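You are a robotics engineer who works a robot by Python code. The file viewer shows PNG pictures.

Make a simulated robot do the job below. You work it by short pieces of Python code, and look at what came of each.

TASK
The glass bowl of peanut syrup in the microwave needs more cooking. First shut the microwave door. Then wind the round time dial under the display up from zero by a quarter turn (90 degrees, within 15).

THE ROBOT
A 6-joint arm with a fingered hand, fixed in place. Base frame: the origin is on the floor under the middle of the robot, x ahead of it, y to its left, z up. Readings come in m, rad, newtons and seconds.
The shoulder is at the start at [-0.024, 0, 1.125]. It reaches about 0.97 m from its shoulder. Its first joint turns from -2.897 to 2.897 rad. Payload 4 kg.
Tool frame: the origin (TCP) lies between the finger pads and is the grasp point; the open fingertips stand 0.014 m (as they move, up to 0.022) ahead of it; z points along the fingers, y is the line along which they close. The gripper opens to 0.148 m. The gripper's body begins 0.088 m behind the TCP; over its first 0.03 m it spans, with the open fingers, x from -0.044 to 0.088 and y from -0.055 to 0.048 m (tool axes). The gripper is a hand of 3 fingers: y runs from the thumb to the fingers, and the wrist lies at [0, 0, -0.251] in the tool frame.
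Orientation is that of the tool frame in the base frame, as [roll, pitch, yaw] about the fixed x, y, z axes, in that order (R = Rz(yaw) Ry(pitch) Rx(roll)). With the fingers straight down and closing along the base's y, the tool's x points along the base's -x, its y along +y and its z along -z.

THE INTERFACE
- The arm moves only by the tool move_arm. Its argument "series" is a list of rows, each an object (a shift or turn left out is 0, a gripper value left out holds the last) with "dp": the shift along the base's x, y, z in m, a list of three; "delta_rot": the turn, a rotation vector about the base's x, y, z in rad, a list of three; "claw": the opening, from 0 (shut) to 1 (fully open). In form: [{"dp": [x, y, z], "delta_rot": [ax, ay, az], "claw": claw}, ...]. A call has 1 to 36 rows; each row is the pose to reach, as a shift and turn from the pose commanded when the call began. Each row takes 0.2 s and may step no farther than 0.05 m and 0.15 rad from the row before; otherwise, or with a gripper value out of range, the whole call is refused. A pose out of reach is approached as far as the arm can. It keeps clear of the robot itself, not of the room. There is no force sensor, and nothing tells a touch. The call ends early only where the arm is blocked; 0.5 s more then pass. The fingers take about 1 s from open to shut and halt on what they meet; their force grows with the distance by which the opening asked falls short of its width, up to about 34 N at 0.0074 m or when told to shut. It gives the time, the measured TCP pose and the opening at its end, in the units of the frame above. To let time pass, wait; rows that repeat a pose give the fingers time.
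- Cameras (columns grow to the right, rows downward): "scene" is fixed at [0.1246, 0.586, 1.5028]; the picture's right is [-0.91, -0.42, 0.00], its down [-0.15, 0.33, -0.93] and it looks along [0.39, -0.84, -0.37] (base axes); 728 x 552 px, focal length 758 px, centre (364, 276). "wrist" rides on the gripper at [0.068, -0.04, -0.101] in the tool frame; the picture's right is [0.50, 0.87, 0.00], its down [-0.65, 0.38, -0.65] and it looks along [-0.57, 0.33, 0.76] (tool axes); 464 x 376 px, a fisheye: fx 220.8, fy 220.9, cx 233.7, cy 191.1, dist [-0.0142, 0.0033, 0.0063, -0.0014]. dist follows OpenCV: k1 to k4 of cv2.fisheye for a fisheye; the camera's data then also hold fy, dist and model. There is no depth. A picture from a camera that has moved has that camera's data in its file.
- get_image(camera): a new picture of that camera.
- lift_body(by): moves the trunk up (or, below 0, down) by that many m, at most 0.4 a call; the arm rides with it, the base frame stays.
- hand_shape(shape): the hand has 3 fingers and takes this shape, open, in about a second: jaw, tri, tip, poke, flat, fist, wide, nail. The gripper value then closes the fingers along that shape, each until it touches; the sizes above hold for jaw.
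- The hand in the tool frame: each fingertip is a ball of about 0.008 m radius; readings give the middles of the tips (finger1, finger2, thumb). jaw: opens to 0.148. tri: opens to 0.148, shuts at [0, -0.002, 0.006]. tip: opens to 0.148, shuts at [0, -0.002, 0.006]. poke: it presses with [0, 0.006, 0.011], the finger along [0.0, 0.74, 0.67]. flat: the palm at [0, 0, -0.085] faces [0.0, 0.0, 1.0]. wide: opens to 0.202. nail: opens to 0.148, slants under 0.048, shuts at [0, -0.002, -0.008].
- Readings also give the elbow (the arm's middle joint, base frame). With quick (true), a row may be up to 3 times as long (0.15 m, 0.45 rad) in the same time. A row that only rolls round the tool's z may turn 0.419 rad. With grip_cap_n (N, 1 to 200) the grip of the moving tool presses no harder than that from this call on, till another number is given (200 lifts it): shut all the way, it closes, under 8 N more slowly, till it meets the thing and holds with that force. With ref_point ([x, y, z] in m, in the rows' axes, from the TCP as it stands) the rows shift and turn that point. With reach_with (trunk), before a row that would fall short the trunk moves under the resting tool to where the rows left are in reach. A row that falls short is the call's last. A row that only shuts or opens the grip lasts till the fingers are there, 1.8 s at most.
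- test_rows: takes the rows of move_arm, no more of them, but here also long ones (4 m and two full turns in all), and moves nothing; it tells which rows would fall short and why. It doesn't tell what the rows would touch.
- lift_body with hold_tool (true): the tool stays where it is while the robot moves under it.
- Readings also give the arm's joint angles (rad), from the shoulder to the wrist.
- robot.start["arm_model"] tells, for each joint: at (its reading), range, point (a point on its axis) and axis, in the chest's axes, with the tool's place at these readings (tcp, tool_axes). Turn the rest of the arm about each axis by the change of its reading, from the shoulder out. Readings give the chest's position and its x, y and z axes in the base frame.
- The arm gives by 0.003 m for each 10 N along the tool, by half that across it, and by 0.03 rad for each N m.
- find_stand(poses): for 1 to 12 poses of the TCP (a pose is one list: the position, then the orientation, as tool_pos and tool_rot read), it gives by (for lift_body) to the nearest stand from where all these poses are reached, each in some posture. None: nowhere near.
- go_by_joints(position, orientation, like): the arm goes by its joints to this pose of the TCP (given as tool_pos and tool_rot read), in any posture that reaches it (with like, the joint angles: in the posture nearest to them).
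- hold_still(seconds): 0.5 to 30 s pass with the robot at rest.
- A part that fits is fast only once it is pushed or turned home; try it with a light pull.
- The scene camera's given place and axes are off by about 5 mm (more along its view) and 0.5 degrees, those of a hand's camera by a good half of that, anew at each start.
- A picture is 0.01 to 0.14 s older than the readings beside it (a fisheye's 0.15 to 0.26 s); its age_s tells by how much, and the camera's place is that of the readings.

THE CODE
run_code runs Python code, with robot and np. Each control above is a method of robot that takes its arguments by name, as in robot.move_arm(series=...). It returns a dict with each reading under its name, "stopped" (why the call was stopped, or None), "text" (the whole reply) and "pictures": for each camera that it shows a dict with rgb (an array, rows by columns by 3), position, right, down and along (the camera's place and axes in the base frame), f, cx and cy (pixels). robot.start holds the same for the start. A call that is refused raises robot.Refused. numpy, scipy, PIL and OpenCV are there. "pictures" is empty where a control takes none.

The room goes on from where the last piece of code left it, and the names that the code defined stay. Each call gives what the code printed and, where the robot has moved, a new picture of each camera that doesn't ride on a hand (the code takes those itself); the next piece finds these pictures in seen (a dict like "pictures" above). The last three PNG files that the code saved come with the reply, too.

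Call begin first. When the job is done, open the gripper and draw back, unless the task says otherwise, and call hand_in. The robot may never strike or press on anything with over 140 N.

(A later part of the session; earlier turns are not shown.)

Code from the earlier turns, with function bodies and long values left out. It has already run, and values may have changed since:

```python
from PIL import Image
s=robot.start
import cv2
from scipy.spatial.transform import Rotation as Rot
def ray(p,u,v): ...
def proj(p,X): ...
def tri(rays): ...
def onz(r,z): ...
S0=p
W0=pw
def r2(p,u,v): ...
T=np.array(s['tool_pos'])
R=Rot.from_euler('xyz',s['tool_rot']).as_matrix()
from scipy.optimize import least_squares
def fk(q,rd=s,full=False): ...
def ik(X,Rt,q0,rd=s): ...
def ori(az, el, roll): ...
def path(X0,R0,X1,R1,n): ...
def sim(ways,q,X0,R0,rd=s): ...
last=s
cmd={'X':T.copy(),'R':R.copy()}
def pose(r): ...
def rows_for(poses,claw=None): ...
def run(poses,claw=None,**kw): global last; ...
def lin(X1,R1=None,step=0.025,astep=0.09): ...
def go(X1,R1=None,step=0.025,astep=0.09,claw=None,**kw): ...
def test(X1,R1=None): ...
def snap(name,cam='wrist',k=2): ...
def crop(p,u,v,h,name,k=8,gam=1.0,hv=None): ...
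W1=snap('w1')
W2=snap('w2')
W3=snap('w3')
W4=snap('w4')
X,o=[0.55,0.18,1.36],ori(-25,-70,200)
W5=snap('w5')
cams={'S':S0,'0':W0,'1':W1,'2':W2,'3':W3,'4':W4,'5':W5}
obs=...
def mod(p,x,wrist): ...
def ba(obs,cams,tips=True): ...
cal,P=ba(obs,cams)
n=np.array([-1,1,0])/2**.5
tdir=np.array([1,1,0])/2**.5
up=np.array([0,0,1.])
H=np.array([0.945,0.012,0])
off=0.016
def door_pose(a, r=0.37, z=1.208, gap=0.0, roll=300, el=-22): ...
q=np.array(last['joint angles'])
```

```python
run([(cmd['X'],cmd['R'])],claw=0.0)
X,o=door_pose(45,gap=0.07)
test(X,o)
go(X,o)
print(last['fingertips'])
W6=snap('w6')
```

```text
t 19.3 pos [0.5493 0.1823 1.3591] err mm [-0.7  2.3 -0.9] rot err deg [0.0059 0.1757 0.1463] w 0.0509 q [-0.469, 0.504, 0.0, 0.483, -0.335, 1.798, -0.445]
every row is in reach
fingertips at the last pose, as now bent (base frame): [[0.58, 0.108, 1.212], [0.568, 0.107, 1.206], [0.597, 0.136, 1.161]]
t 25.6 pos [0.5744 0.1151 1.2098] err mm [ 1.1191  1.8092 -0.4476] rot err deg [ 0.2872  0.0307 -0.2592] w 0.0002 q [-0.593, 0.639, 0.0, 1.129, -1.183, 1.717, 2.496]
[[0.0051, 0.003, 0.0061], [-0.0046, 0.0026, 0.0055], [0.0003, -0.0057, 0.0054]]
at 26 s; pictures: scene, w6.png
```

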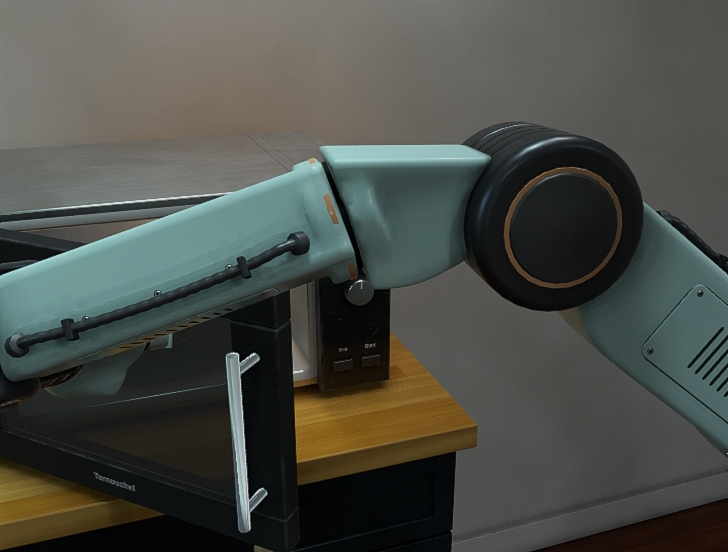

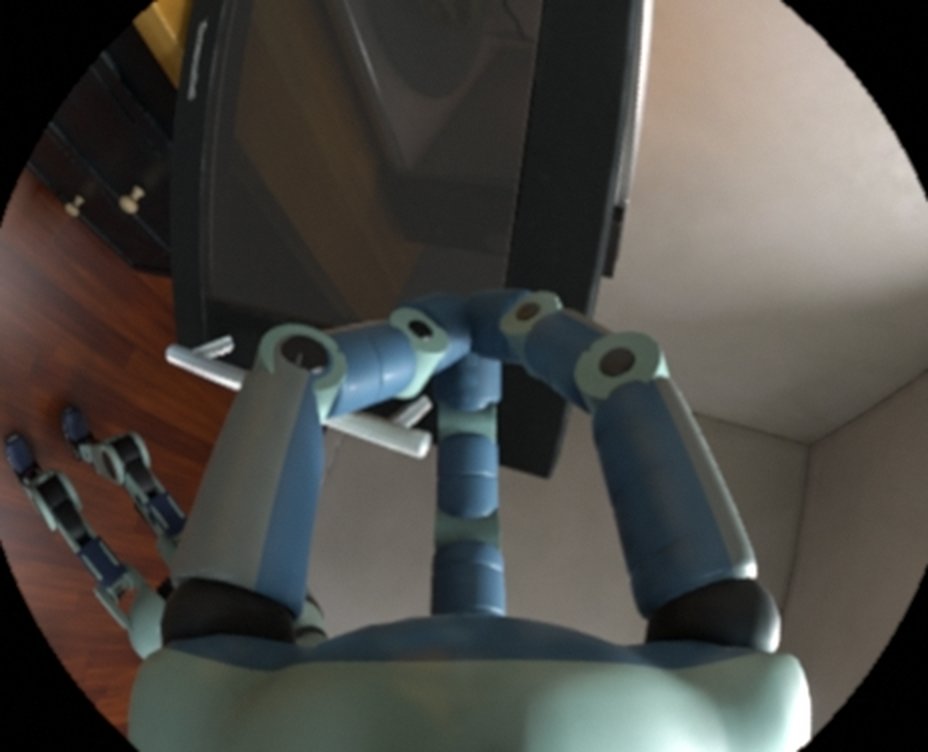

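```python
Wc=mod(W6,cal[6:],1)
for nm,X in [('contact',[0.575,0.029,1.208]),('dTO',P['dTO']),('ht',P['hand_top']),('hb',P['hand_bot'])]: print(nm,proj(Wc,X)*2)
ps=[door_pose(45,gap=g) for g in (0.055,0.04,0.028,0.02,0.013,0.007,0.002)]
ps+=[door_pose(a) for a in np.arange(44,9.9,-1.25)]
print(robot.test_rows(series=rows_for(ps))['text'])
run(ps)
print(last['fingertips'])
W7=snap('w7')
```

```text
contact [530.5255 293.8638]
dTO [547.0107 482.675 ]
ht [422.88   448.0945]
hb [170.7166 354.5871]
every row is in reach
fingertips at the last pose, as now bent (base frame): [[0.63, -0.176, 1.212], [0.622, -0.18, 1.207], [0.627, -0.173, 1.203]]
t 33.6 pos [ 0.6232 -0.173   1.2096] err mm [ 0.5189  0.2035 -0.6476] rot err deg [-0.0863  0.0237 -0.0383] w 0.0002 q [-0.019, 0.286, 0.0, 1.703, -1.545, 0.826, 2.501]
[[0.0051, 0.003, 0.0061], [-0.0046, 0.0026, 0.0055], [0.0003, -0.0057, 0.0054]]
at 34 s; pictures: scene, w7.png
```

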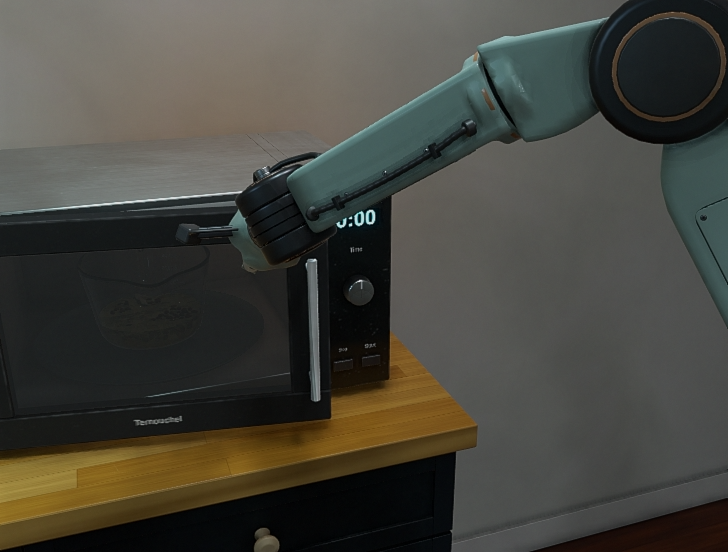

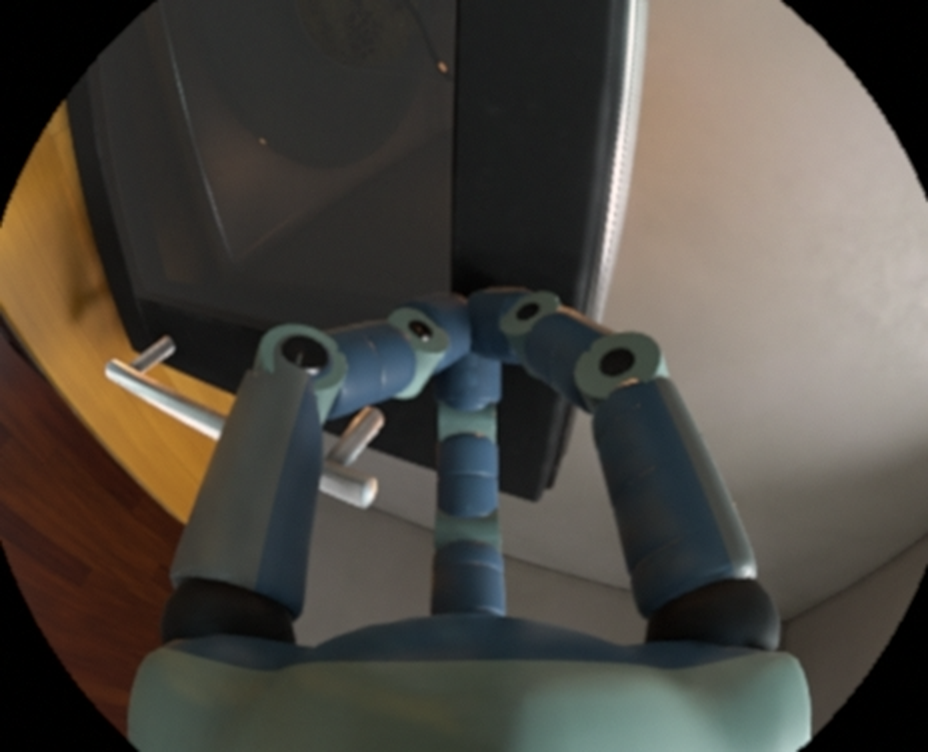

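```python
Sc=mod(S0,cal[:6],0)
def rotH(X,a): return H+Rot.from_rotvec([0,0,np.radians(45-a)]).apply(np.array(X)-H)
Wc=mod(W7,cal[6:],1)
for a in (10,8,6,4,0): print(a,proj(Sc,rotH(P['hand_top'],a)),proj(Sc,rotH(P['hand_bot'],a)),proj(Wc,rotH(P['hand_top'],a))*2,proj(Wc,rotH(P['hand_bot'],a))*2)
def defl():
    X,_=pose(last); return (X-cmd['X'])@n*1000
run([door_pose(a) for a in np.arange(9.3,2.9,-0.7)]); print(defl())
for a in (2.2,1.5,0.8):
    run([door_pose(a+0.35),door_pose(a)]); print(a,defl(),last['fingertips'])
    if defl()>2.5: break
W8=snap('w8')
```

```text
10 [322.044  260.4666] [325.4039 401.4441] [362.8356 520.6848] [112.16   389.2741]
8 [321.9618 256.3504] [325.297  395.6279] [382.4891 495.5041] [130.0286 378.2004]
6 [321.4602 252.3678] [324.7999 389.9882] [400.2681 471.7538] [147.2205 367.0129]
4 [320.558  248.5173] [323.9288 384.5237] [416.3616 449.3437] [163.7363 355.7506]
0 [317.6239 241.2046] [321.128  374.1143] [444.1968 408.1258] [194.7565 333.1325]
t 36.4 pos [ 0.6484 -0.2117  1.2095] err mm [-0.4308  0.5012 -0.7476] rot err deg [-0.0443  0.0432 -0.0646] w 0.0002 q [0.087, 0.321, 0.0, 1.648, -1.599, 0.663, 2.468]
0.6590545631630905
t 37.1 pos [ 0.6503 -0.2174  1.2098] err mm [-1.7124 -1.107  -0.4476] rot err deg [-0.0746  0.0917 -0.0289] w 0.0002 q [0.098, 0.328, 0.0, 1.635, -1.602, 0.646, 2.461]
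2.2 0.4281207810304653 [[0.0051, 0.003, 0.0061], [-0.0046, 0.0026, 0.0055], [0.0003, -0.0057, 0.0054]]
t 37.9 pos [ 0.6535 -0.2186  1.2089] err mm [-1.3428  1.2364 -1.3476] rot err deg [0.0109 0.1448 0.1197] w 0.0002 q [0.106, 0.332, 0.0, 1.63, -1.609, 0.63, 2.459]
1.5 1.8238248298096014 [[0.0051, 0.003, 0.0061], [-0.0046, 0.0026, 0.0055], [0.0003, -0.0057, 0.0054]]
t 38.6 pos [ 0.6577 -0.2223  1.2108] err mm [-0.0162  1.0449  0.5524] rot err deg [ 0.0103  0.1449 -0.3003] w 0.0002 q [0.112, 0.339, 0.0, 1.616, -1.6, 0.625, 2.445]
0.8 0.7502791446262267 [[0.0051, 0.003, 0.0061], [-0.0046, 0.0026, 0.0055], [0.0003, -0.0057, 0.0054]]
at 39 s; pictures: scene, w8.png
```

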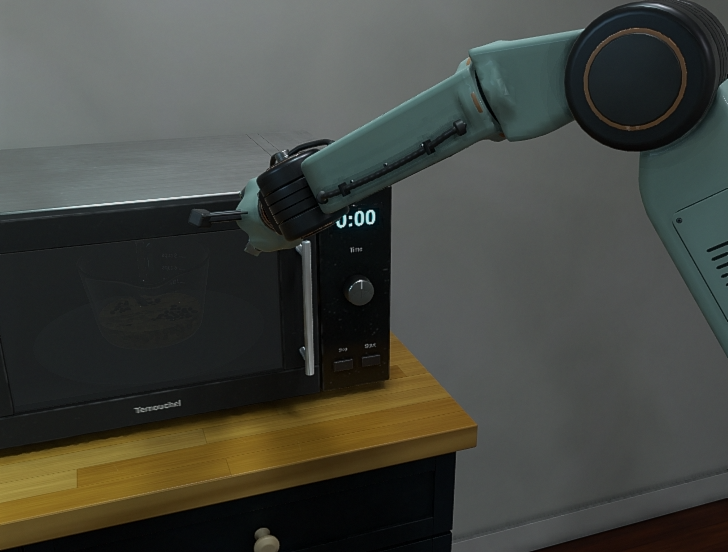

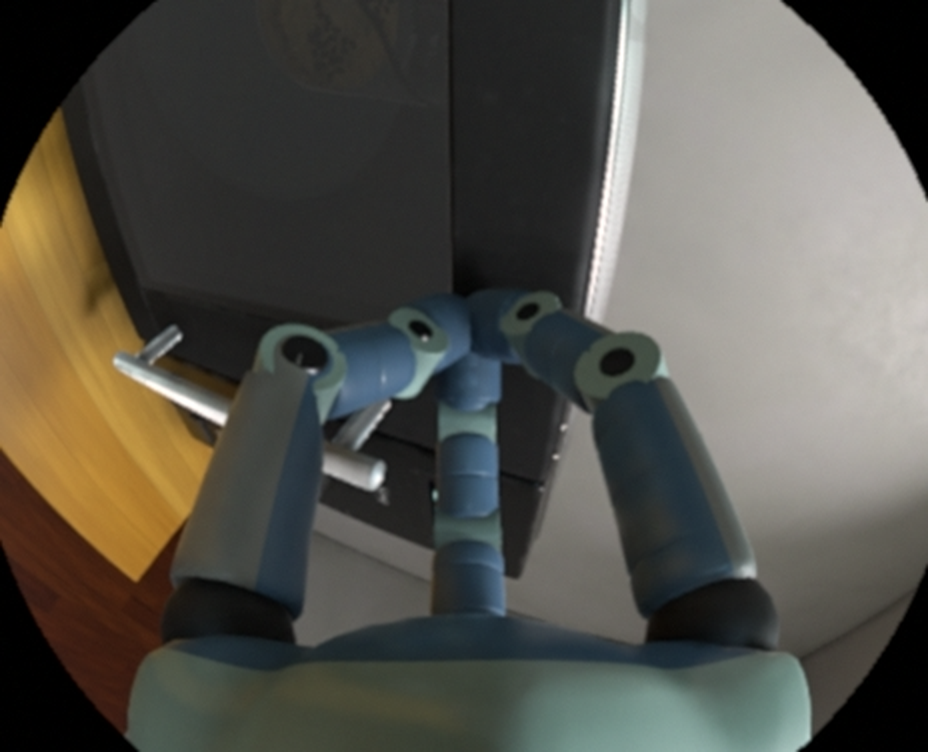

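```python
for g in (0.003,0.001,-0.001,-0.003,-0.005,-0.007):
    run([door_pose(0,gap=g)]); print(g,defl(),pose(last)[0]@n,last['fingertips'])
    if defl()>3.0 or last['stopped']: break
W9=snap('w9')
```

```text
t 39.7 pos [ 0.6591 -0.2243  1.2099] err mm [ 0.1693  0.8897 -0.3476] rot err deg [ 0.0091  0.1449 -0.2646] w 0.0002 q [0.119, 0.339, 0.0, 1.618, -1.611, 0.611, 2.449]
0.003 0.5093932194518745 -0.624658130500196 [[0.0051, 0.003, 0.0061], [-0.0046, 0.0026, 0.0055], [0.0003, -0.0057, 0.0054]]
t 40.2 pos [ 0.6598 -0.2268  1.2105] err mm [-0.5449 -0.1961  0.2524] rot err deg [ 0.0091  0.1449 -0.2646] w 0.0002 q [0.122, 0.342, 0.0, 1.609, -1.607, 0.607, 2.443]
0.001 0.24665151965485063 -0.626920872199993 [[0.0051, 0.003, 0.0061], [-0.0046, 0.0026, 0.0055], [0.0003, -0.0057, 0.0054]]
t 40.7 pos [ 0.6605 -0.2271  1.2112] err mm [-1.2591  0.9181  0.9524] rot err deg [-0.0765  0.0901 -0.3176] w 0.0002 q [0.124, 0.346, 0.0, 1.604, -1.604, 0.606, 2.44]
-0.001 1.539544738468413 -0.6276279789811795 [[0.0051, 0.003, 0.0061], [-0.0046, 0.0026, 0.0055], [0.0003, -0.0057, 0.0054]]
t 40.9 pos [ 0.6609 -0.2272  1.2114] err mm [-2.2733  2.2323  1.1524] rot err deg [ 0.0091  0.1449 -0.2646] w 0.0002 q [0.124, 0.347, 0.0, 1.602, -1.602, 0.606, 2.436]
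-0.003 3.1859913478750332 -0.6279815323717728 [[0.0039, 0.0023, 0.0062], [-0.0046, 0.0026, 0.0055], [0.0003, -0.0057, 0.0054]]
at 41 s; pictures: scene, w9.png
```

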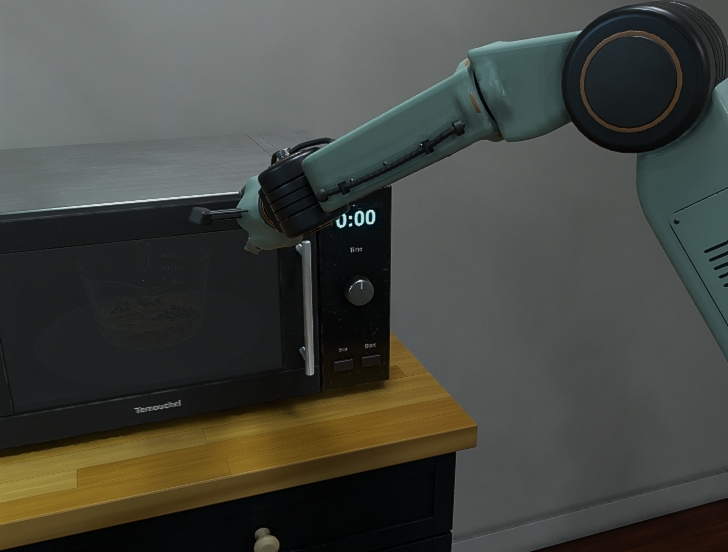

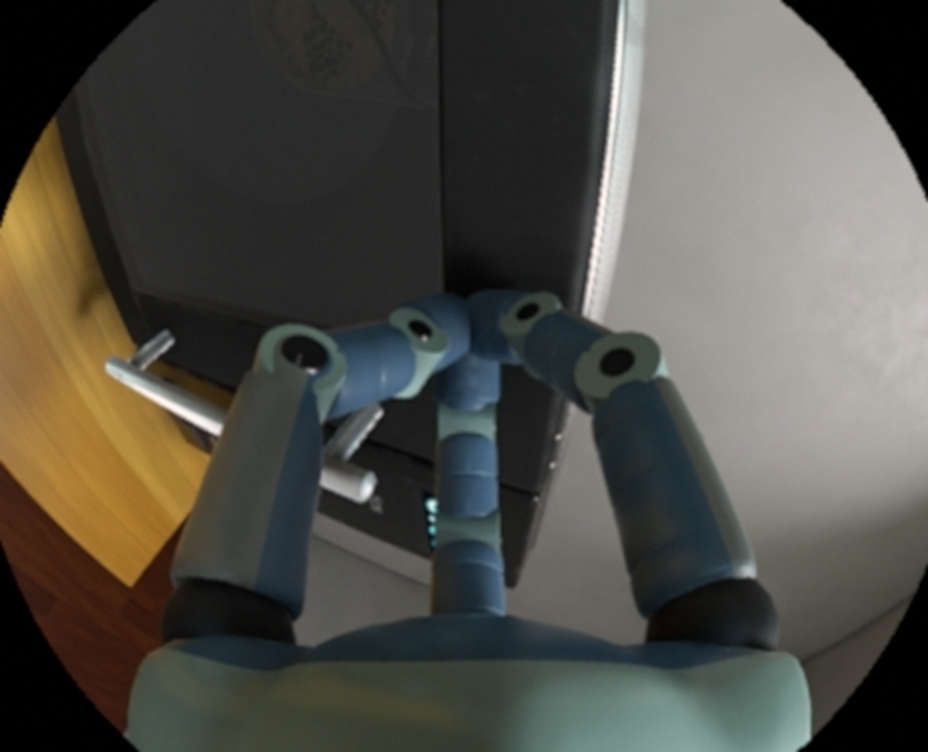

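```python
X,o=door_pose(0,gap=0.08);go(X,o,step=0.02)
D=np.array([0.5604,-0.3282,1.083])
X=D+n*0.13+up*0.06; o=ori(-45,-22,300)
sim([(X,o)],np.array(last['joint angles']),cmd['X'],cmd['R'])
test(X,o)
go(X,o)
run([(cmd['X'],cmd['R'])]*5,claw=0.7)
W10=snap('w10')
```

```text
t 42.9 pos [ 0.6046 -0.1685  1.2095] err mm [ 0.1165  2.2425 -0.7476] rot err deg [-0.0765  0.0901 -0.2603] w 0.0002 q [0.007, 0.201, 0.0, 1.836, -1.662, 0.717, 2.573]
[ 0.5591 -0.1926  1.1878] [ 0.0699  0.1234  0.      2.0221 -1.8371  0.6783  2.757 ] 0.0 elbow [ 0.1081 -0.0065  1.4773] wrist [ 0.3948 -0.0282  1.2818]
[ 0.5138 -0.2144  1.1654] [ 0.1396  0.0665  0.      2.1863 -2.03    0.6636  2.9507] 0.0 elbow [ 0.0875 -0.0094  1.4843] wrist [ 0.3495 -0.05    1.2593]
[ 0.4685 -0.2363  1.143 ] [ 0.2261  0.0254  0.      2.3357 -2.2486  0.6679  3.1544] 0.0 elbow [ 0.072  -0.0113  1.4886] wrist [ 0.3041 -0.0719  1.2369]

would fall short: row 4 (row 4: joint 6 at its end (1 is at the shoulder); short by 0.033 m and 0.017 rad; another posture of the arm reaches the last pose; with reach_with the robot looks for a place from which the rows are in reach)
fingertips at the last pose, as now bent (base frame): [[0.476, -0.239, 1.145], [0.468, -0.243, 1.14], [0.472, -0.235, 1.136]]
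t 44.5 pos [ 0.4958 -0.2244  1.157 ] err mm [27.3239 11.8761 14.    ] rot err deg [-0.0574 -0.0338 -0.1723] w 0.0002 q [0.171, 0.052, 0.0, 2.243, -2.114, 0.665, 3.03]
t 46.5 pos [ 0.4961 -0.2245  1.157 ] err mm [27.6239 11.7761 14.    ] rot err deg [-0.0574 -0.0338 -0.2296] w 0.1015 q [0.171, 0.052, 0.0, 2.241, -2.108, 0.665, 3.026]
at 47 s; pictures: scene, w10.png
```

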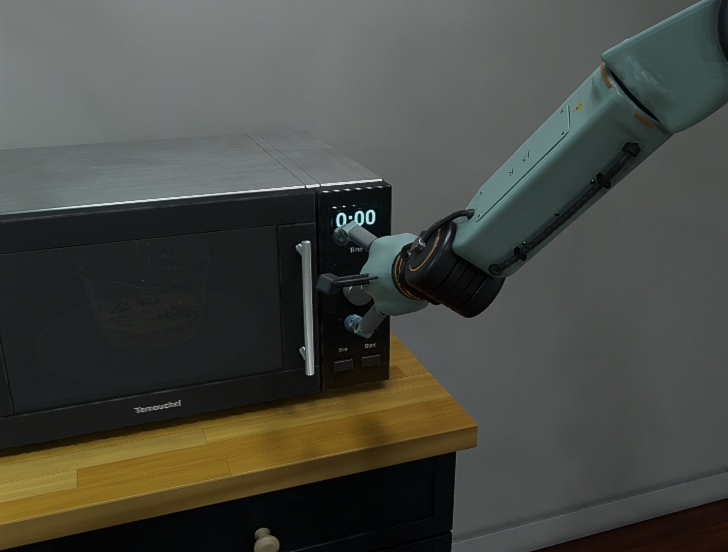

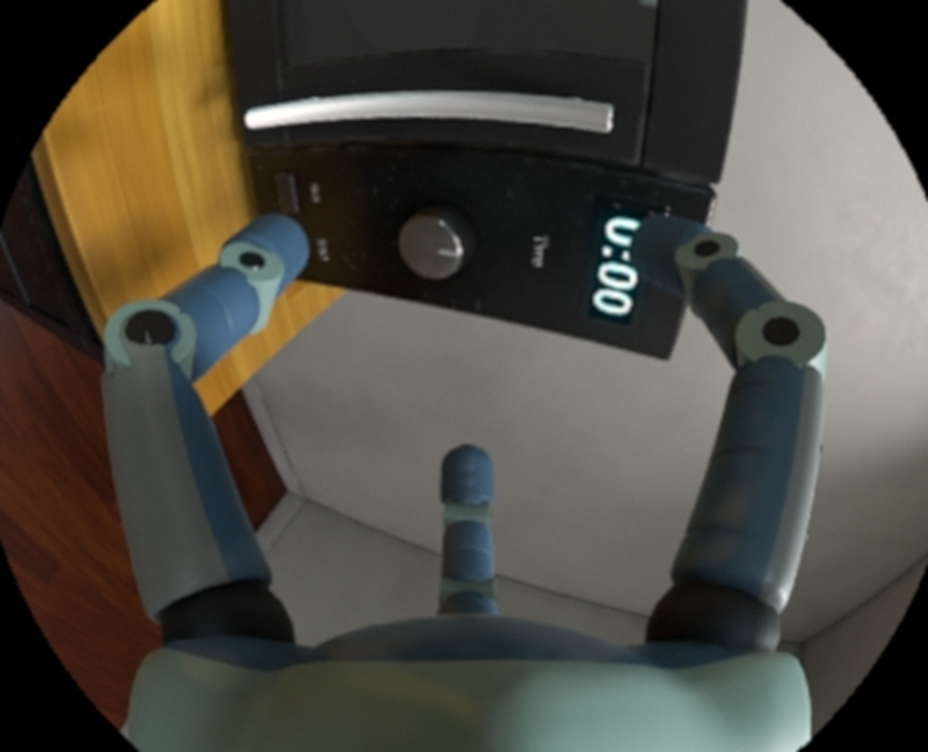

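```python
cmd['X'],cmd['R']=pose(last)[0],ori(-45,-22,300)
go(cmd['X'],ori(-45,-22,210),astep=0.14)
W11=snap('w11')
q=np.array(last['joint angles'])
sim([(D+n*0.07,ori(-45,0,120)),(D,ori(-45,0,120)),(D,ori(-45,0,210))],q,cmd['X'],cmd['R'],last)
test(D+n*0.07,ori(-45,0,120))
```

```text
t 49.9 pos [ 0.4962 -0.2216  1.157 ] err mm [0.1 2.9 0. ] rot err deg [-0.2563 -0.1684 -0.1597] w 0.1015 q [0.168, 0.052, 0.0, 2.246, -2.11, 0.672, 1.461]
[ 0.501  -0.2426  1.1323] [ 0.1641  0.1873  0.      2.2573 -2.2349  0.8926  1.1166] 0.0 elbow [ 0.129  -0.0182  1.4684] wrist [ 0.3427 -0.0593  1.1972]
[ 0.506  -0.2606  1.1077] [ 0.1962  0.3397  0.      2.2711 -2.4042  1.1247  0.7893] 0.0 elbow [ 0.1777 -0.032   1.4412] wrist [ 0.3429 -0.0726  1.138 ]
[ 0.5109 -0.2787  1.083 ] [ 0.273   0.4893  0.      2.2719 -2.6111  1.3339  0.4278] 0.0 elbow [ 0.2179 -0.0572  1.4079] wrist [ 0.3336 -0.1014  1.083 ]

[ 0.5274 -0.2952  1.083 ] [ 0.3022  0.5132  0.      2.2052 -2.635   1.2911  0.4162] 0.0 elbow [ 0.2225 -0.0653  1.4021] wrist [ 0.3501 -0.1179  1.083 ]
[ 0.5439 -0.3117  1.083 ] [ 0.3285  0.5391  0.      2.1361 -2.6554  1.2478  0.405 ] 0.0 elbow [ 0.2275 -0.0732  1.3957] wrist [ 0.3666 -0.1344  1.083 ]
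[ 0.5604 -0.3282  1.083 ] [ 0.3522  0.5671  0.      2.0643 -2.6727  1.2037  0.3942] 0.0 elbow [ 0.2326 -0.0812  1.3886] wrist [ 0.3831 -0.1509  1.083 ]

[ 0.5604 -0.3282  1.083 ] [ 0.3522  0.5671  0.      2.0643 -2.6727  1.2038  0.9178] 0.0 elbow [ 0.2326 -0.0812  1.3886] wrist [ 0.3831 -0.1509  1.083 ]
[ 0.5604 -0.3282  1.083 ] [ 0.3522  0.5671  0.      2.0643 -2.6727  1.2038  1.4414] 0.0 elbow [ 0.2326 -0.0812  1.3885] wrist [ 0.3831 -0.1509  1.083 ]
[ 0.5604 -0.3282  1.083 ] [ 0.3522  0.5672  0.      2.0643 -2.6727  1.2038  1.965 ] 0.0 elbow [ 0.2326 -0.0812  1.3885] wrist [ 0.3831 -0.1509  1.083 ]

every row is in reach
fingertips at the last pose, as now bent (base frame): [[0.493, -0.302, 1.031], [0.556, -0.238, 1.083], [0.493, -0.302, 1.135]]
at 50 s; pictures: scene, w11.png
```

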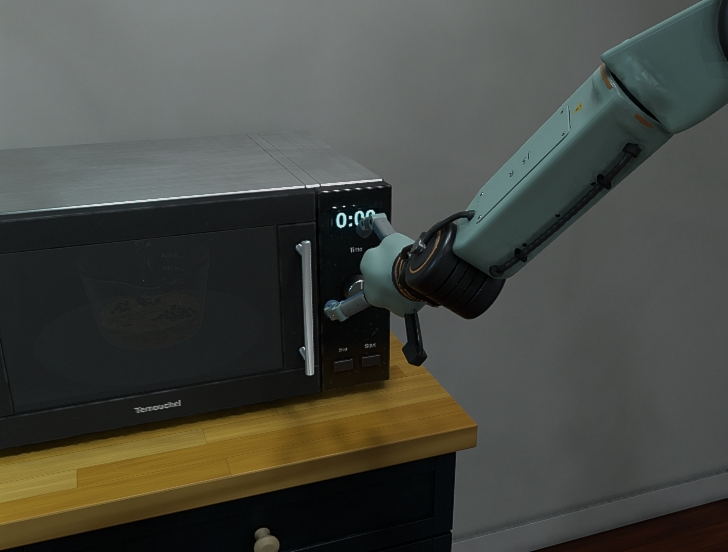

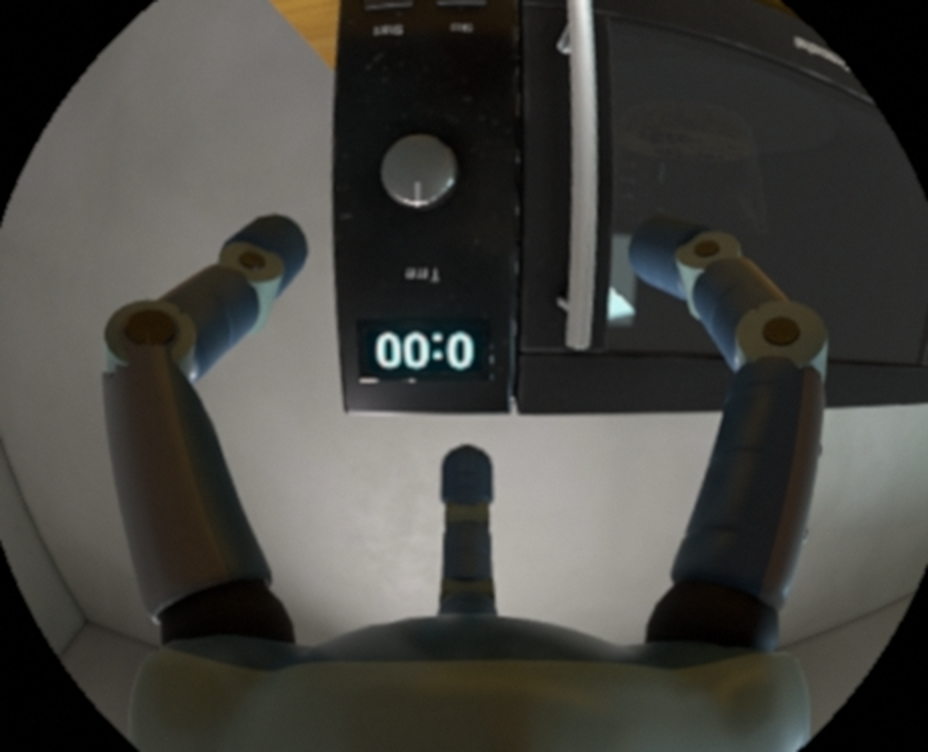

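```python
go(D+n*0.07,ori(-45,0,210),claw=0.6)
W12=snap('w12')
go(D+n*0.07,ori(-45,0,120),astep=0.14)
W13=snap('w13')
test(D+n*0.07,ori(-45,0,30))
go(D+n*0.07,ori(-45,0,30),astep=0.14)
W14=snap('w14')
print(last['fingertips'])
```

```text
t 51.8 pos [ 0.5098 -0.2772  1.0823] err mm [-1.1025  1.5025 -0.7   ] rot err deg [-0.4154 -0.2625 -0.3349] w 0.0881 q [0.265, 0.497, 0.0, 2.269, -2.599, 1.349, 1.997]
t 55.0 pos [ 0.5106 -0.2778  1.0835] err mm [-0.3025  0.9025  0.5   ] rot err deg [-0.2035  0.0062  0.4469] w 0.0881 q [0.276, 0.492, 0.0, 2.274, -2.621, 1.34, 0.429]
every row is in reach
fingertips at the last pose, as now bent (base frame): [[0.483, -0.313, 1.109], [0.514, -0.281, 1.031], [0.546, -0.249, 1.109]]
t 58.2 pos [ 0.5106 -0.2771  1.0832] err mm [-0.3025  1.6025  0.2   ] rot err deg [0.1914 0.3415 0.2151] w 0.0881 q [0.272, 0.485, 0.0, 2.274, -2.615, 1.326, -1.145]
[[0.0453, 0.026, 0.0057], [-0.045, 0.0252, 0.0057], [0.0001, -0.0516, 0.0059]]
at 59 s; pictures: scene, w12.png, w13.png, w14.png
```

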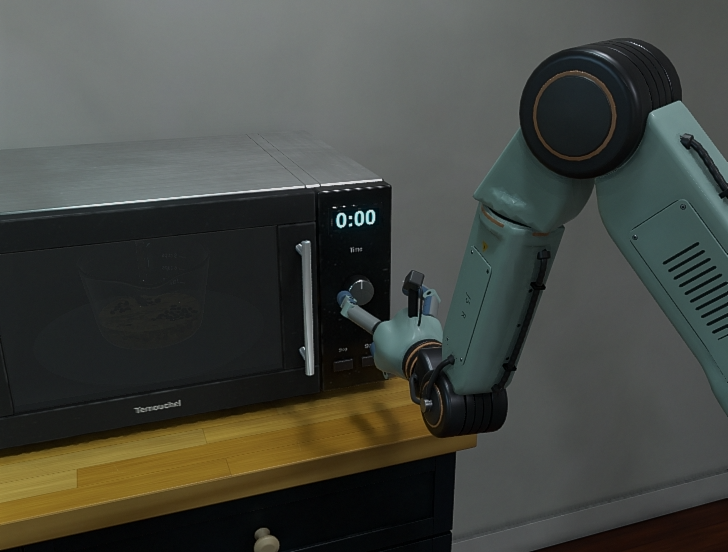

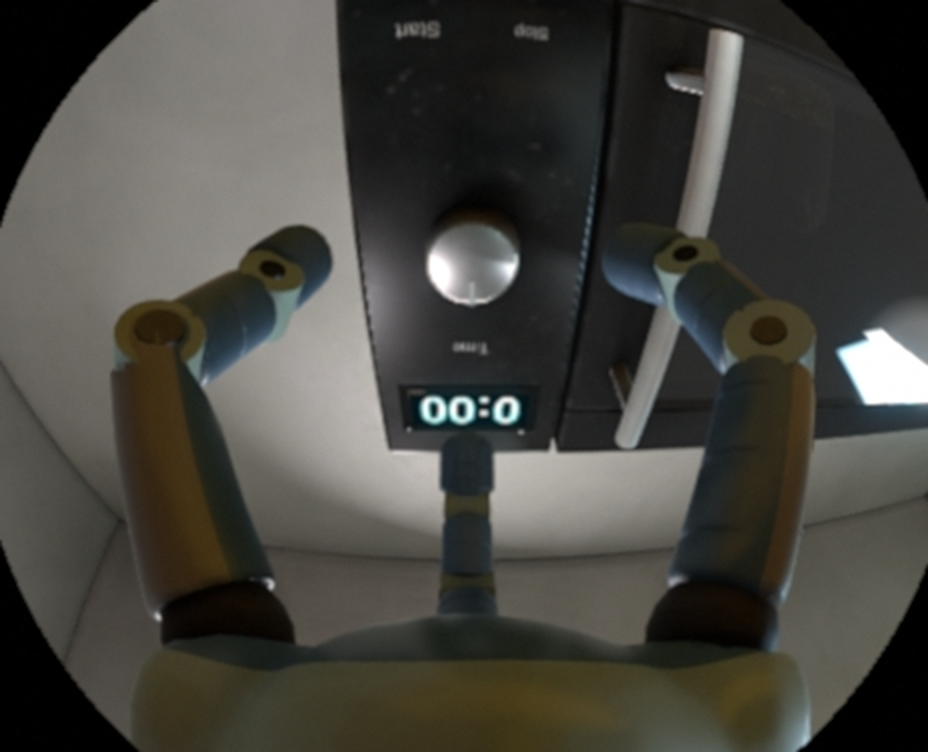

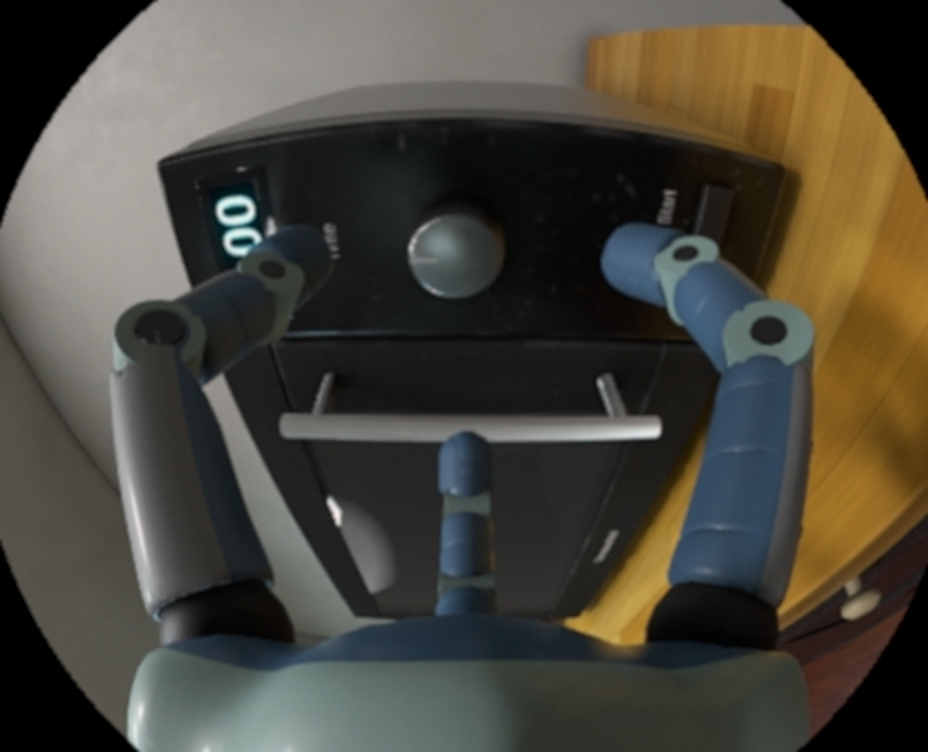

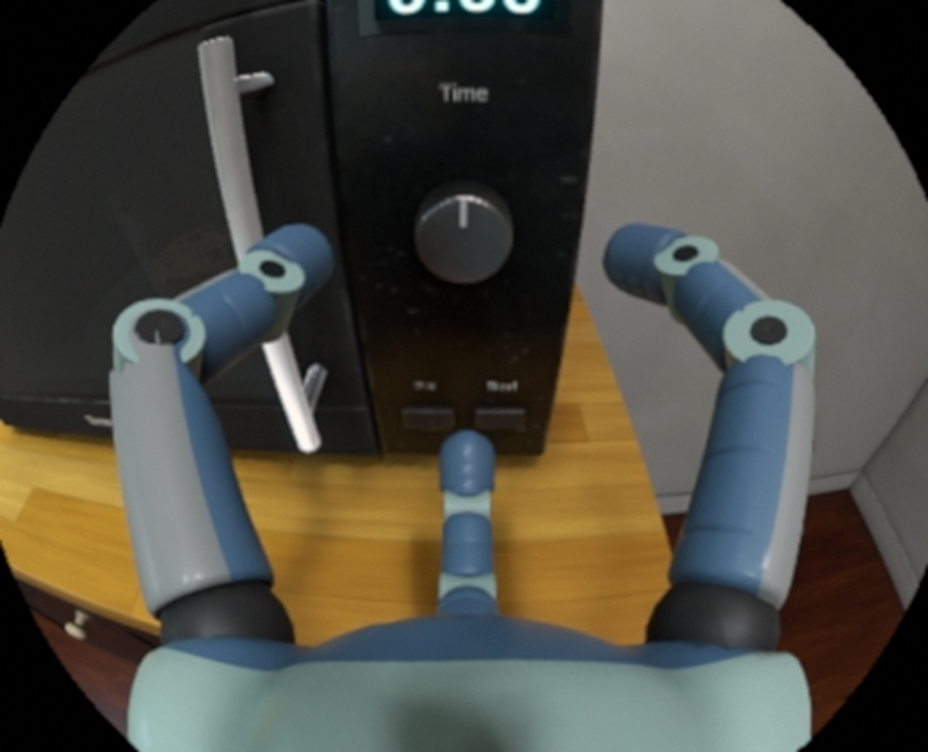

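```python
cams.update({'10':W10,'11':W11,'12':W12,'13':W13,'14':W14})
obs['stop'].pop('4',None);obs['start'].pop('4',None);obs['ctr'].pop('0',None)
obs['time'].update({'10':(538,251),'11':(422,274),'12':(470,348),'14':(464,93)})
obs['start'].update({'10':(323,251),'11':(388,30),'12':(417,30),'13':(668,207),'14':(502,386)})
obs['stop'].update({'10':(315,192),'11':(462,27),'12':(531,32),'14':(425,386)})
obs['disp'].update({'11':(424,351),'12':(470,410)})
obs['pTR'].update({'10':(669,359),'11':(345,412),'12':(388,450),'13':(159,164)})
obs['pBR'].update({'13':(785,168),'14':(545,454)})
obs['dial']={'S':(720,585),'10':(431,247),'11':(418,171),'12':(473,265),'13':(456,257),'14':(464,240)}
obs['hct']={'10':(610,118),'11':(578,346),'12':(626,443),'13':(283,426),'14':(216,42)}
cal,P=ba(obs,cams)
for k in ('time','start','stop','disp','dial','hct'): print(k,P[k]@tdir,P[k]@n,P[k][2])
def overlay(p,C,r,h,ang=0,half=40,k=6):
    pc=mod(p,cal[6:] if p.get('model')=='fisheye' else cal[:6],0)
    u,v=np.round(proj(pc,C)).astype(int)
    im=np.array(Image.fromarray((255*(p['rgb']/255.)**0.6).astype('uint8')).crop((u-half,v-half,u+half,v+half)).resize((2*half*k,)*2,Image.BICUBIC))
    def px(X): return tuple(np.round((proj(pc,X)-[u-half,v-half]+.5)*k-.5).astype(int).tolist())
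    for th in np.arange(0,360,15):
        e=up*np.cos(np.radians(th))-tdir*np.sin(np.radians(th))
        cv2.circle(im,px(C+r*e),1,(255,0,0),-1);cv2.circle(im,px(C+r*e-n*h),1,(0,255,0),-1)
    e=up*np.cos(np.radians(ang))-tdir*np.sin(np.radians(ang))
    for f_ in (0,0.3,0.6,0.9): cv2.circle(im,px(C+r*e*f_),2,(255,255,0),-1)
    return im
C=P['dial'];h=(C-P['time'])@n;print(h)
ims=[overlay(p,C,0.02,h) for p in (W10,W12,W13,W14,W0,S0)]
Image.fromarray(np.vstack([np.hstack(ims[:3]),np.hstack(ims[3:])])).save('ov.png')
```

```text
disp [ 0.5728 -0.3371  1.1925] [ 0.6 -0.4  0.8  1.1  0.4  0.5  0.7  0.2 -0.2  0.3 -0.2 -0.9 -0.5 -0.4]
time [ 0.5729 -0.3371  1.1466] [ 0.2 -0.1  0.4 -0.2  0.4  0.7  0.2 -0.3  0.5  1.   0.5 -0.1  0.8  0.2
  0.1 -0.2 -0.1 -0.1  0.6  0.2]
stop [ 0.5885 -0.3207  0.9907] [-0.3  0.3  1.4  1.   0.9  0.  -0.8  0.8 -0.   0.1 -0.3 -0.3 -0.2  0.1
  0.4 -0.1]
start [ 0.5577 -0.3529  0.9899] [-0.1  0.   0.7  0.7  0.3 -0.2 -0.2 -0.3  0.6  0.1  0.4 -0.9 -0.3 -0.2
 -0.9 -0.2 -0.6  0.7  0.7  0. ]
pBR [ 0.5368 -0.3775  0.9249] [-0.5 -0.3  0.4 -0.5  0.1  0.3 -0.3 -0.5 -1.  -0.9 -0.4 -0.5 -0.1  0.1
 -0.5  0.1]
pBL [ 0.6136 -0.304   0.9222] [-0.3  0.1 -0.2  0.8  0.4  0.7 -0.  -0.8 -0.  -0.4 -0.7 -0.7]
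pTR [ 0.5369 -0.3781  1.2351] [-0.3 -0.2 -0.1  1.4  0.7  0.9 -0.9 -1.  -0.7  0.8  0.  -0.6  0.4 -0.5
  0.  -0.4]
ctr [ 0.3776 -0.3349  0.907 ] [ 1.  -0.   0.4  0.3  0.3  0.6]
dTO [0.4782 0.0293 1.2351] [-0.7  0.6  0.1 -0.2 -3.2  0.3]
dTI [0.4798 0.0036 1.2337] [ 0.3 -0.2 -0.2  1.1 -0.1 -1.2]
hTO [0.9497 0.0266 1.2326] [-0.1 -0.1  0.1 -0.4  0.   0.8]
hTI [0.9485 0.0072 1.2276] [-0.4  1.2  0.2  0.1 -0.  -2.9]
bodyTL [0.9559 0.0043 1.2395] [ 0.4 -0.5 -0.2 -0.2  0.   0.8]
bodyTLB [ 1.2538 -0.2895  1.2361] [-0.2  0.1  0.3 -0.7 -0.   0.6]
hand_top [0.5045 0.07   1.1785] [-0.3 -0.1 -0.3  0.3 -0.4 -1.4]
hand_bot [0.5043 0.0707 0.9783] [ 0.4  0.1 -0.6  0.2  0.5  0.3  0.2  0.5]
dial [ 0.5595 -0.3231  1.0877] [ 0.7 -0.3 -0.1 -0.1  0.2 -0.7 -0.8 -0.7 -0.6  1.  -0.1 -0.4]
hct [ 0.6056 -0.2502  1.1797] [ 0.3  0.3 -0.2 -0.5 -0.4 -0.4  0.7  0.8 -0.4 -0.5]
[-0.0021  0.0082 -0.0025  0.0118 -0.0018  0.0015  0.0002  0.0028  0.0024
 -0.0011  0.0037 -0.0017] [-1.2363  0.3444  2.4918  0.2202 -0.4647  0.3067 -0.4151  1.6329 -0.5024
  1.311  -0.205   0.1668  0.0569  0.9293  0.7872 -0.2253  0.7373 -0.3463]
time 0.16679701252787404 -0.6434692812968565 1.1466291019466863
start 0.14485470188540076 -0.6439014215346232 0.9898681999073121
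stop 0.1893978428725934 -0.6428893995513728 0.9906727995019663
disp 0.16663606279452306 -0.6434101178361252 1.1925347345456243
dial 0.1671664790119047 -0.6240819719430102 1.0877303900445983
hct 0.25127895644318576 -0.6051240765536043 1.1797461438242718
0.019387309353846364
at 59 s; pictures: ov.png
```

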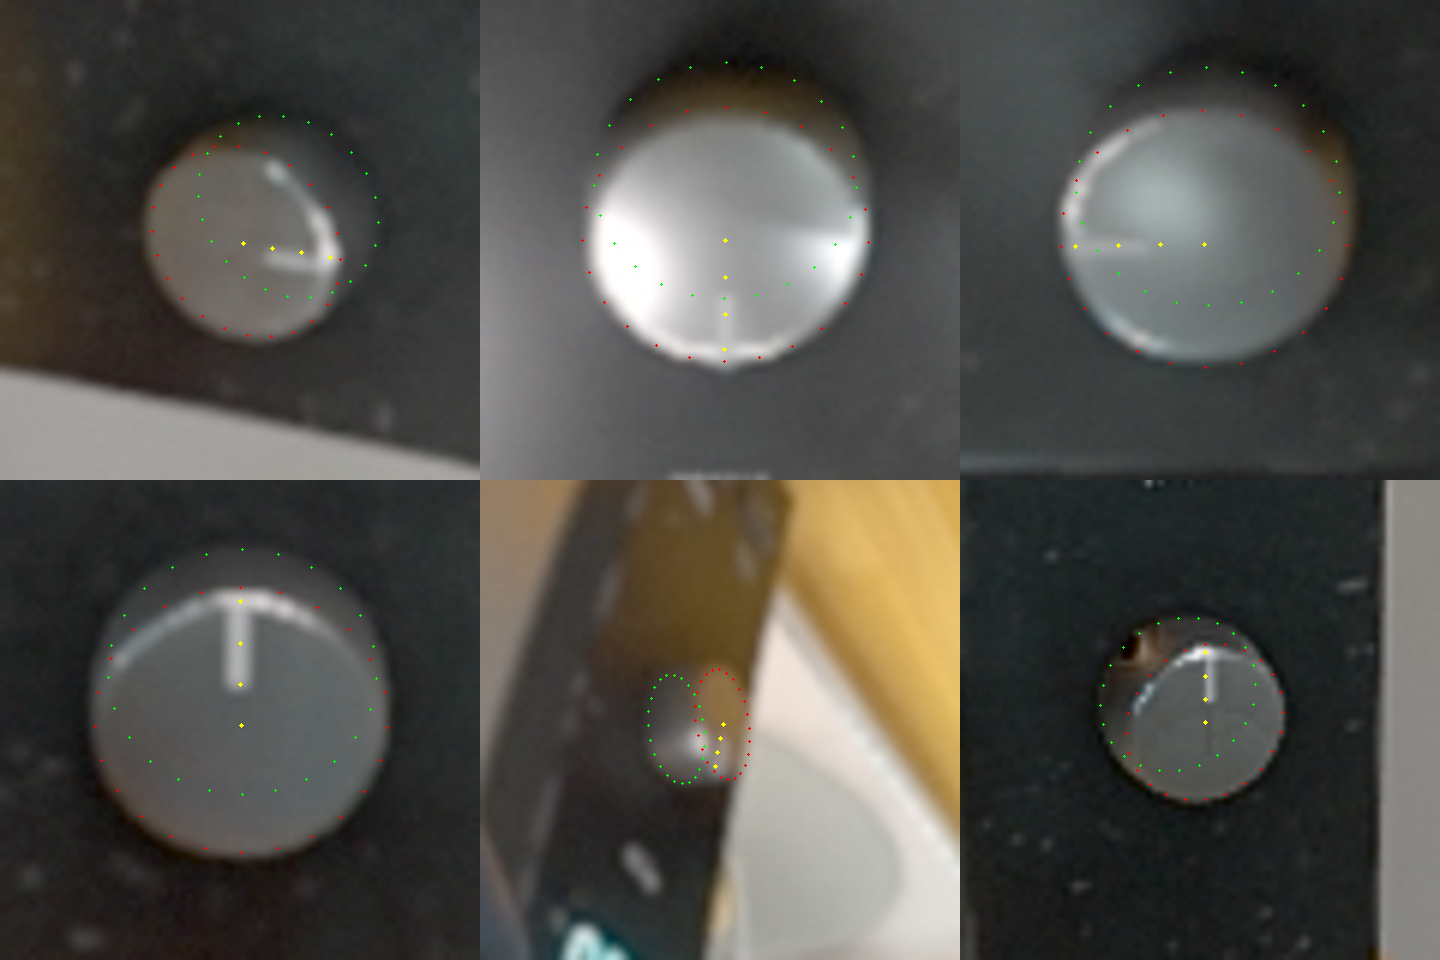

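```python
C=P['dial'].copy();C[2]=1.0875
def at_n(v): return C+n*(v-C@n)
go(at_n(-0.585),ori(-45,0,30),step=0.012,claw=0.43)
run([(cmd['X'],cmd['R'])]*3)
print(last['fingertips'])
def rel():
    X,_=pose(last); d=X-C; return 't %.1f z %.1f n %.4f'%(d@tdir*1000,d[2]*1000,X@n)
print(rel())
go(at_n(-0.605),step=0.007); print(rel())
W15=snap('w15')
```

```text
t 59.7 pos [ 0.5288 -0.2952  1.0876] err mm [-3.062   0.2529  0.1   ] rot err deg [0.2743 0.1809 0.3721] w 0.0608 q [0.302, 0.503, 0.0, 2.197, -2.637, 1.269, -1.161]
t 60.3 pos [ 0.5287 -0.295   1.0876] err mm [-3.162   0.4529  0.1   ] rot err deg [0.2743 0.1809 0.3721] w 0.0623 q [0.302, 0.503, 0.0, 2.199, -2.637, 1.269, -1.161]
[[0.0339, 0.0196, 0.0066], [-0.0338, 0.0201, 0.0061], [0.0004, -0.0401, 0.0058]]
t -1.9 z 0.1 n -0.5824
t 61.4 pos [ 0.5437 -0.3078  1.0876] err mm [-2.3042  1.7951  0.1   ] rot err deg [0.2743 0.1809 0.3721] w 0.0623 q [0.321, 0.525, 0.0, 2.14, -2.651, 1.232, -1.171]
t -0.4 z 0.1 n -0.6021
at 62 s; pictures: scene, w15.png
```

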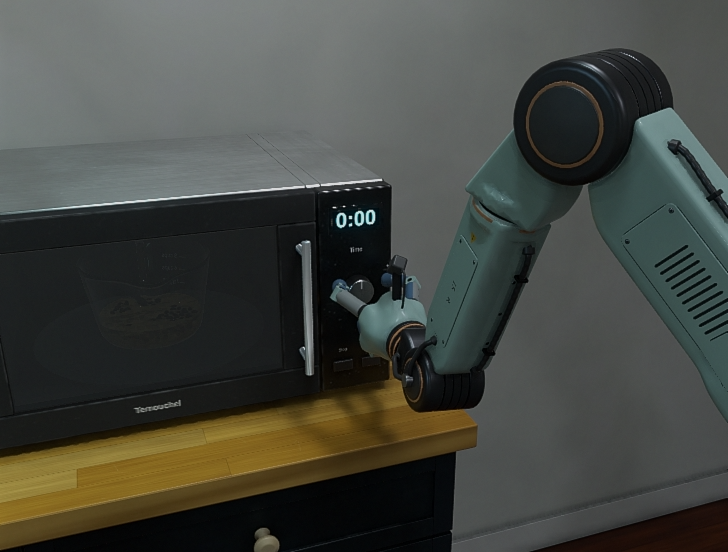

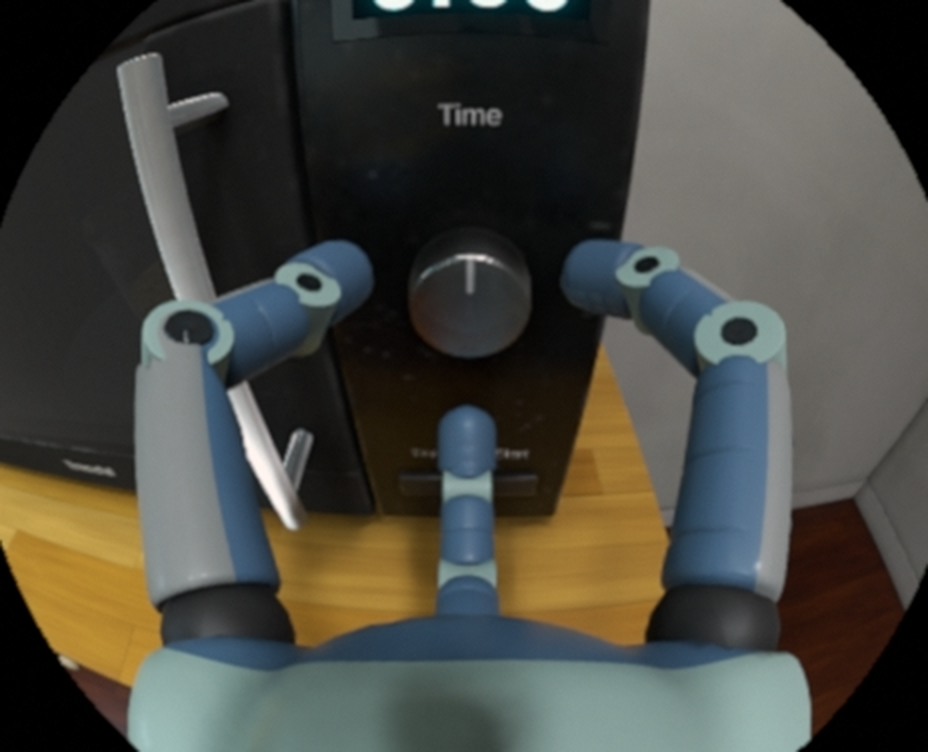

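```python
go(at_n(-0.626),step=0.005); print(rel())
v=pose(last)[0]@n
if v>-0.625:
    go(cmd['X']+n*(-0.6262-v),step=0.005); print(rel())
print(last['fingertips'])
W16=snap('w16')
```

```text
t 63.1 pos [ 0.5587 -0.3217  1.0875] err mm [-2.1534  2.7443  0.    ] rot err deg [0.2743 0.1809 0.3721] w 0.0623 q [0.346, 0.55, 0.0, 2.075, -2.669, 1.192, -1.18]
t 0.4 z 0.0 n -0.6225
t 63.8 pos [ 0.561  -0.3262  1.0859] err mm [-2.4437  0.8346 -1.6   ] rot err deg [0.3145 0.2218 0.2729] w 0.0623 q [0.349, 0.555, 0.0, 2.063, -2.672, 1.187, -1.18]
t -1.1 z -1.6 n -0.6273
[[0.0339, 0.0196, 0.0066], [-0.0338, 0.0201, 0.0061], [0.0004, -0.0401, 0.0058]]
at 64 s; pictures: scene, w16.png
```

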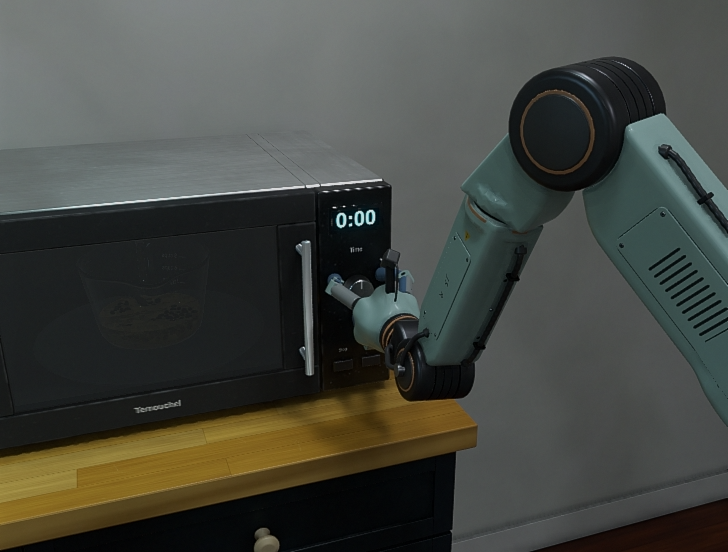

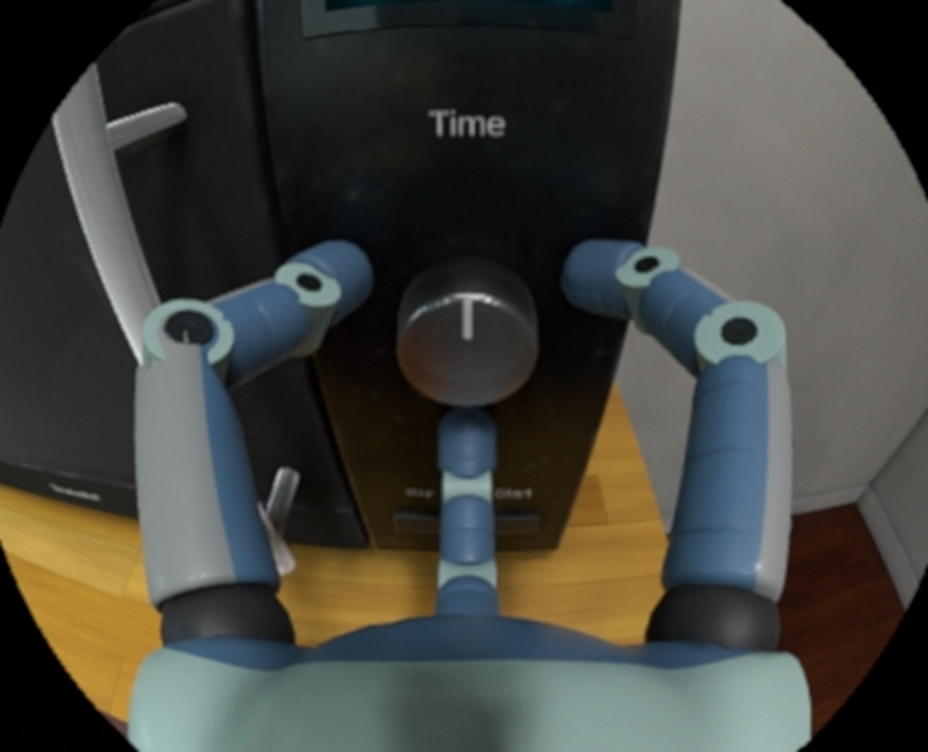

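```python
run([(cmd['X']+up*0.0008+n*0.0005,cmd['R'])]*6,claw=0.0,grip_cap_n=15)
robot.hold_still(seconds=0.6)
last=robot.hold_still(seconds=0.5)
print(rel(),last['gripper_width'],last['fingertips'])
W17=snap('w17')
if 0.03<last['gripper_width']<0.05:
    go(cmd['X'],ori(-45,0,60),astep=0.07); print(rel(),last['fingertips'])
    W18=snap('w18')
```

```text
t 66.8 pos [ 0.5612 -0.3244  1.088 ] err mm [-1.8901  2.281  -0.3   ] rot err deg [0.2743 0.1809 0.3721] w 0.0347 q [0.349, 0.553, 0.0, 2.063, -2.672, 1.183, -1.182]
t 0.3 z 0.5 n -0.6262 0.0347 [[0.0226, 0.013, 0.0065], [-0.0219, 0.013, 0.0063], [-0.0003, -0.0253, 0.0066]]
t 70.5 pos [ 0.5613 -0.3245  1.0882] err mm [-1.7901  2.181  -0.1   ] rot err deg [0.2231 0.4212 0.3772] w 0.0359 q [0.351, 0.553, 0.0, 2.063, -2.674, 1.183, -0.663]
t 0.3 z 0.7 n -0.6264 [[0.0216, 0.0125, 0.0043], [-0.0214, 0.0121, 0.0052], [-0.0003, -0.0253, 0.0066]]
at 71 s; pictures: scene, w17.png, w18.png
```

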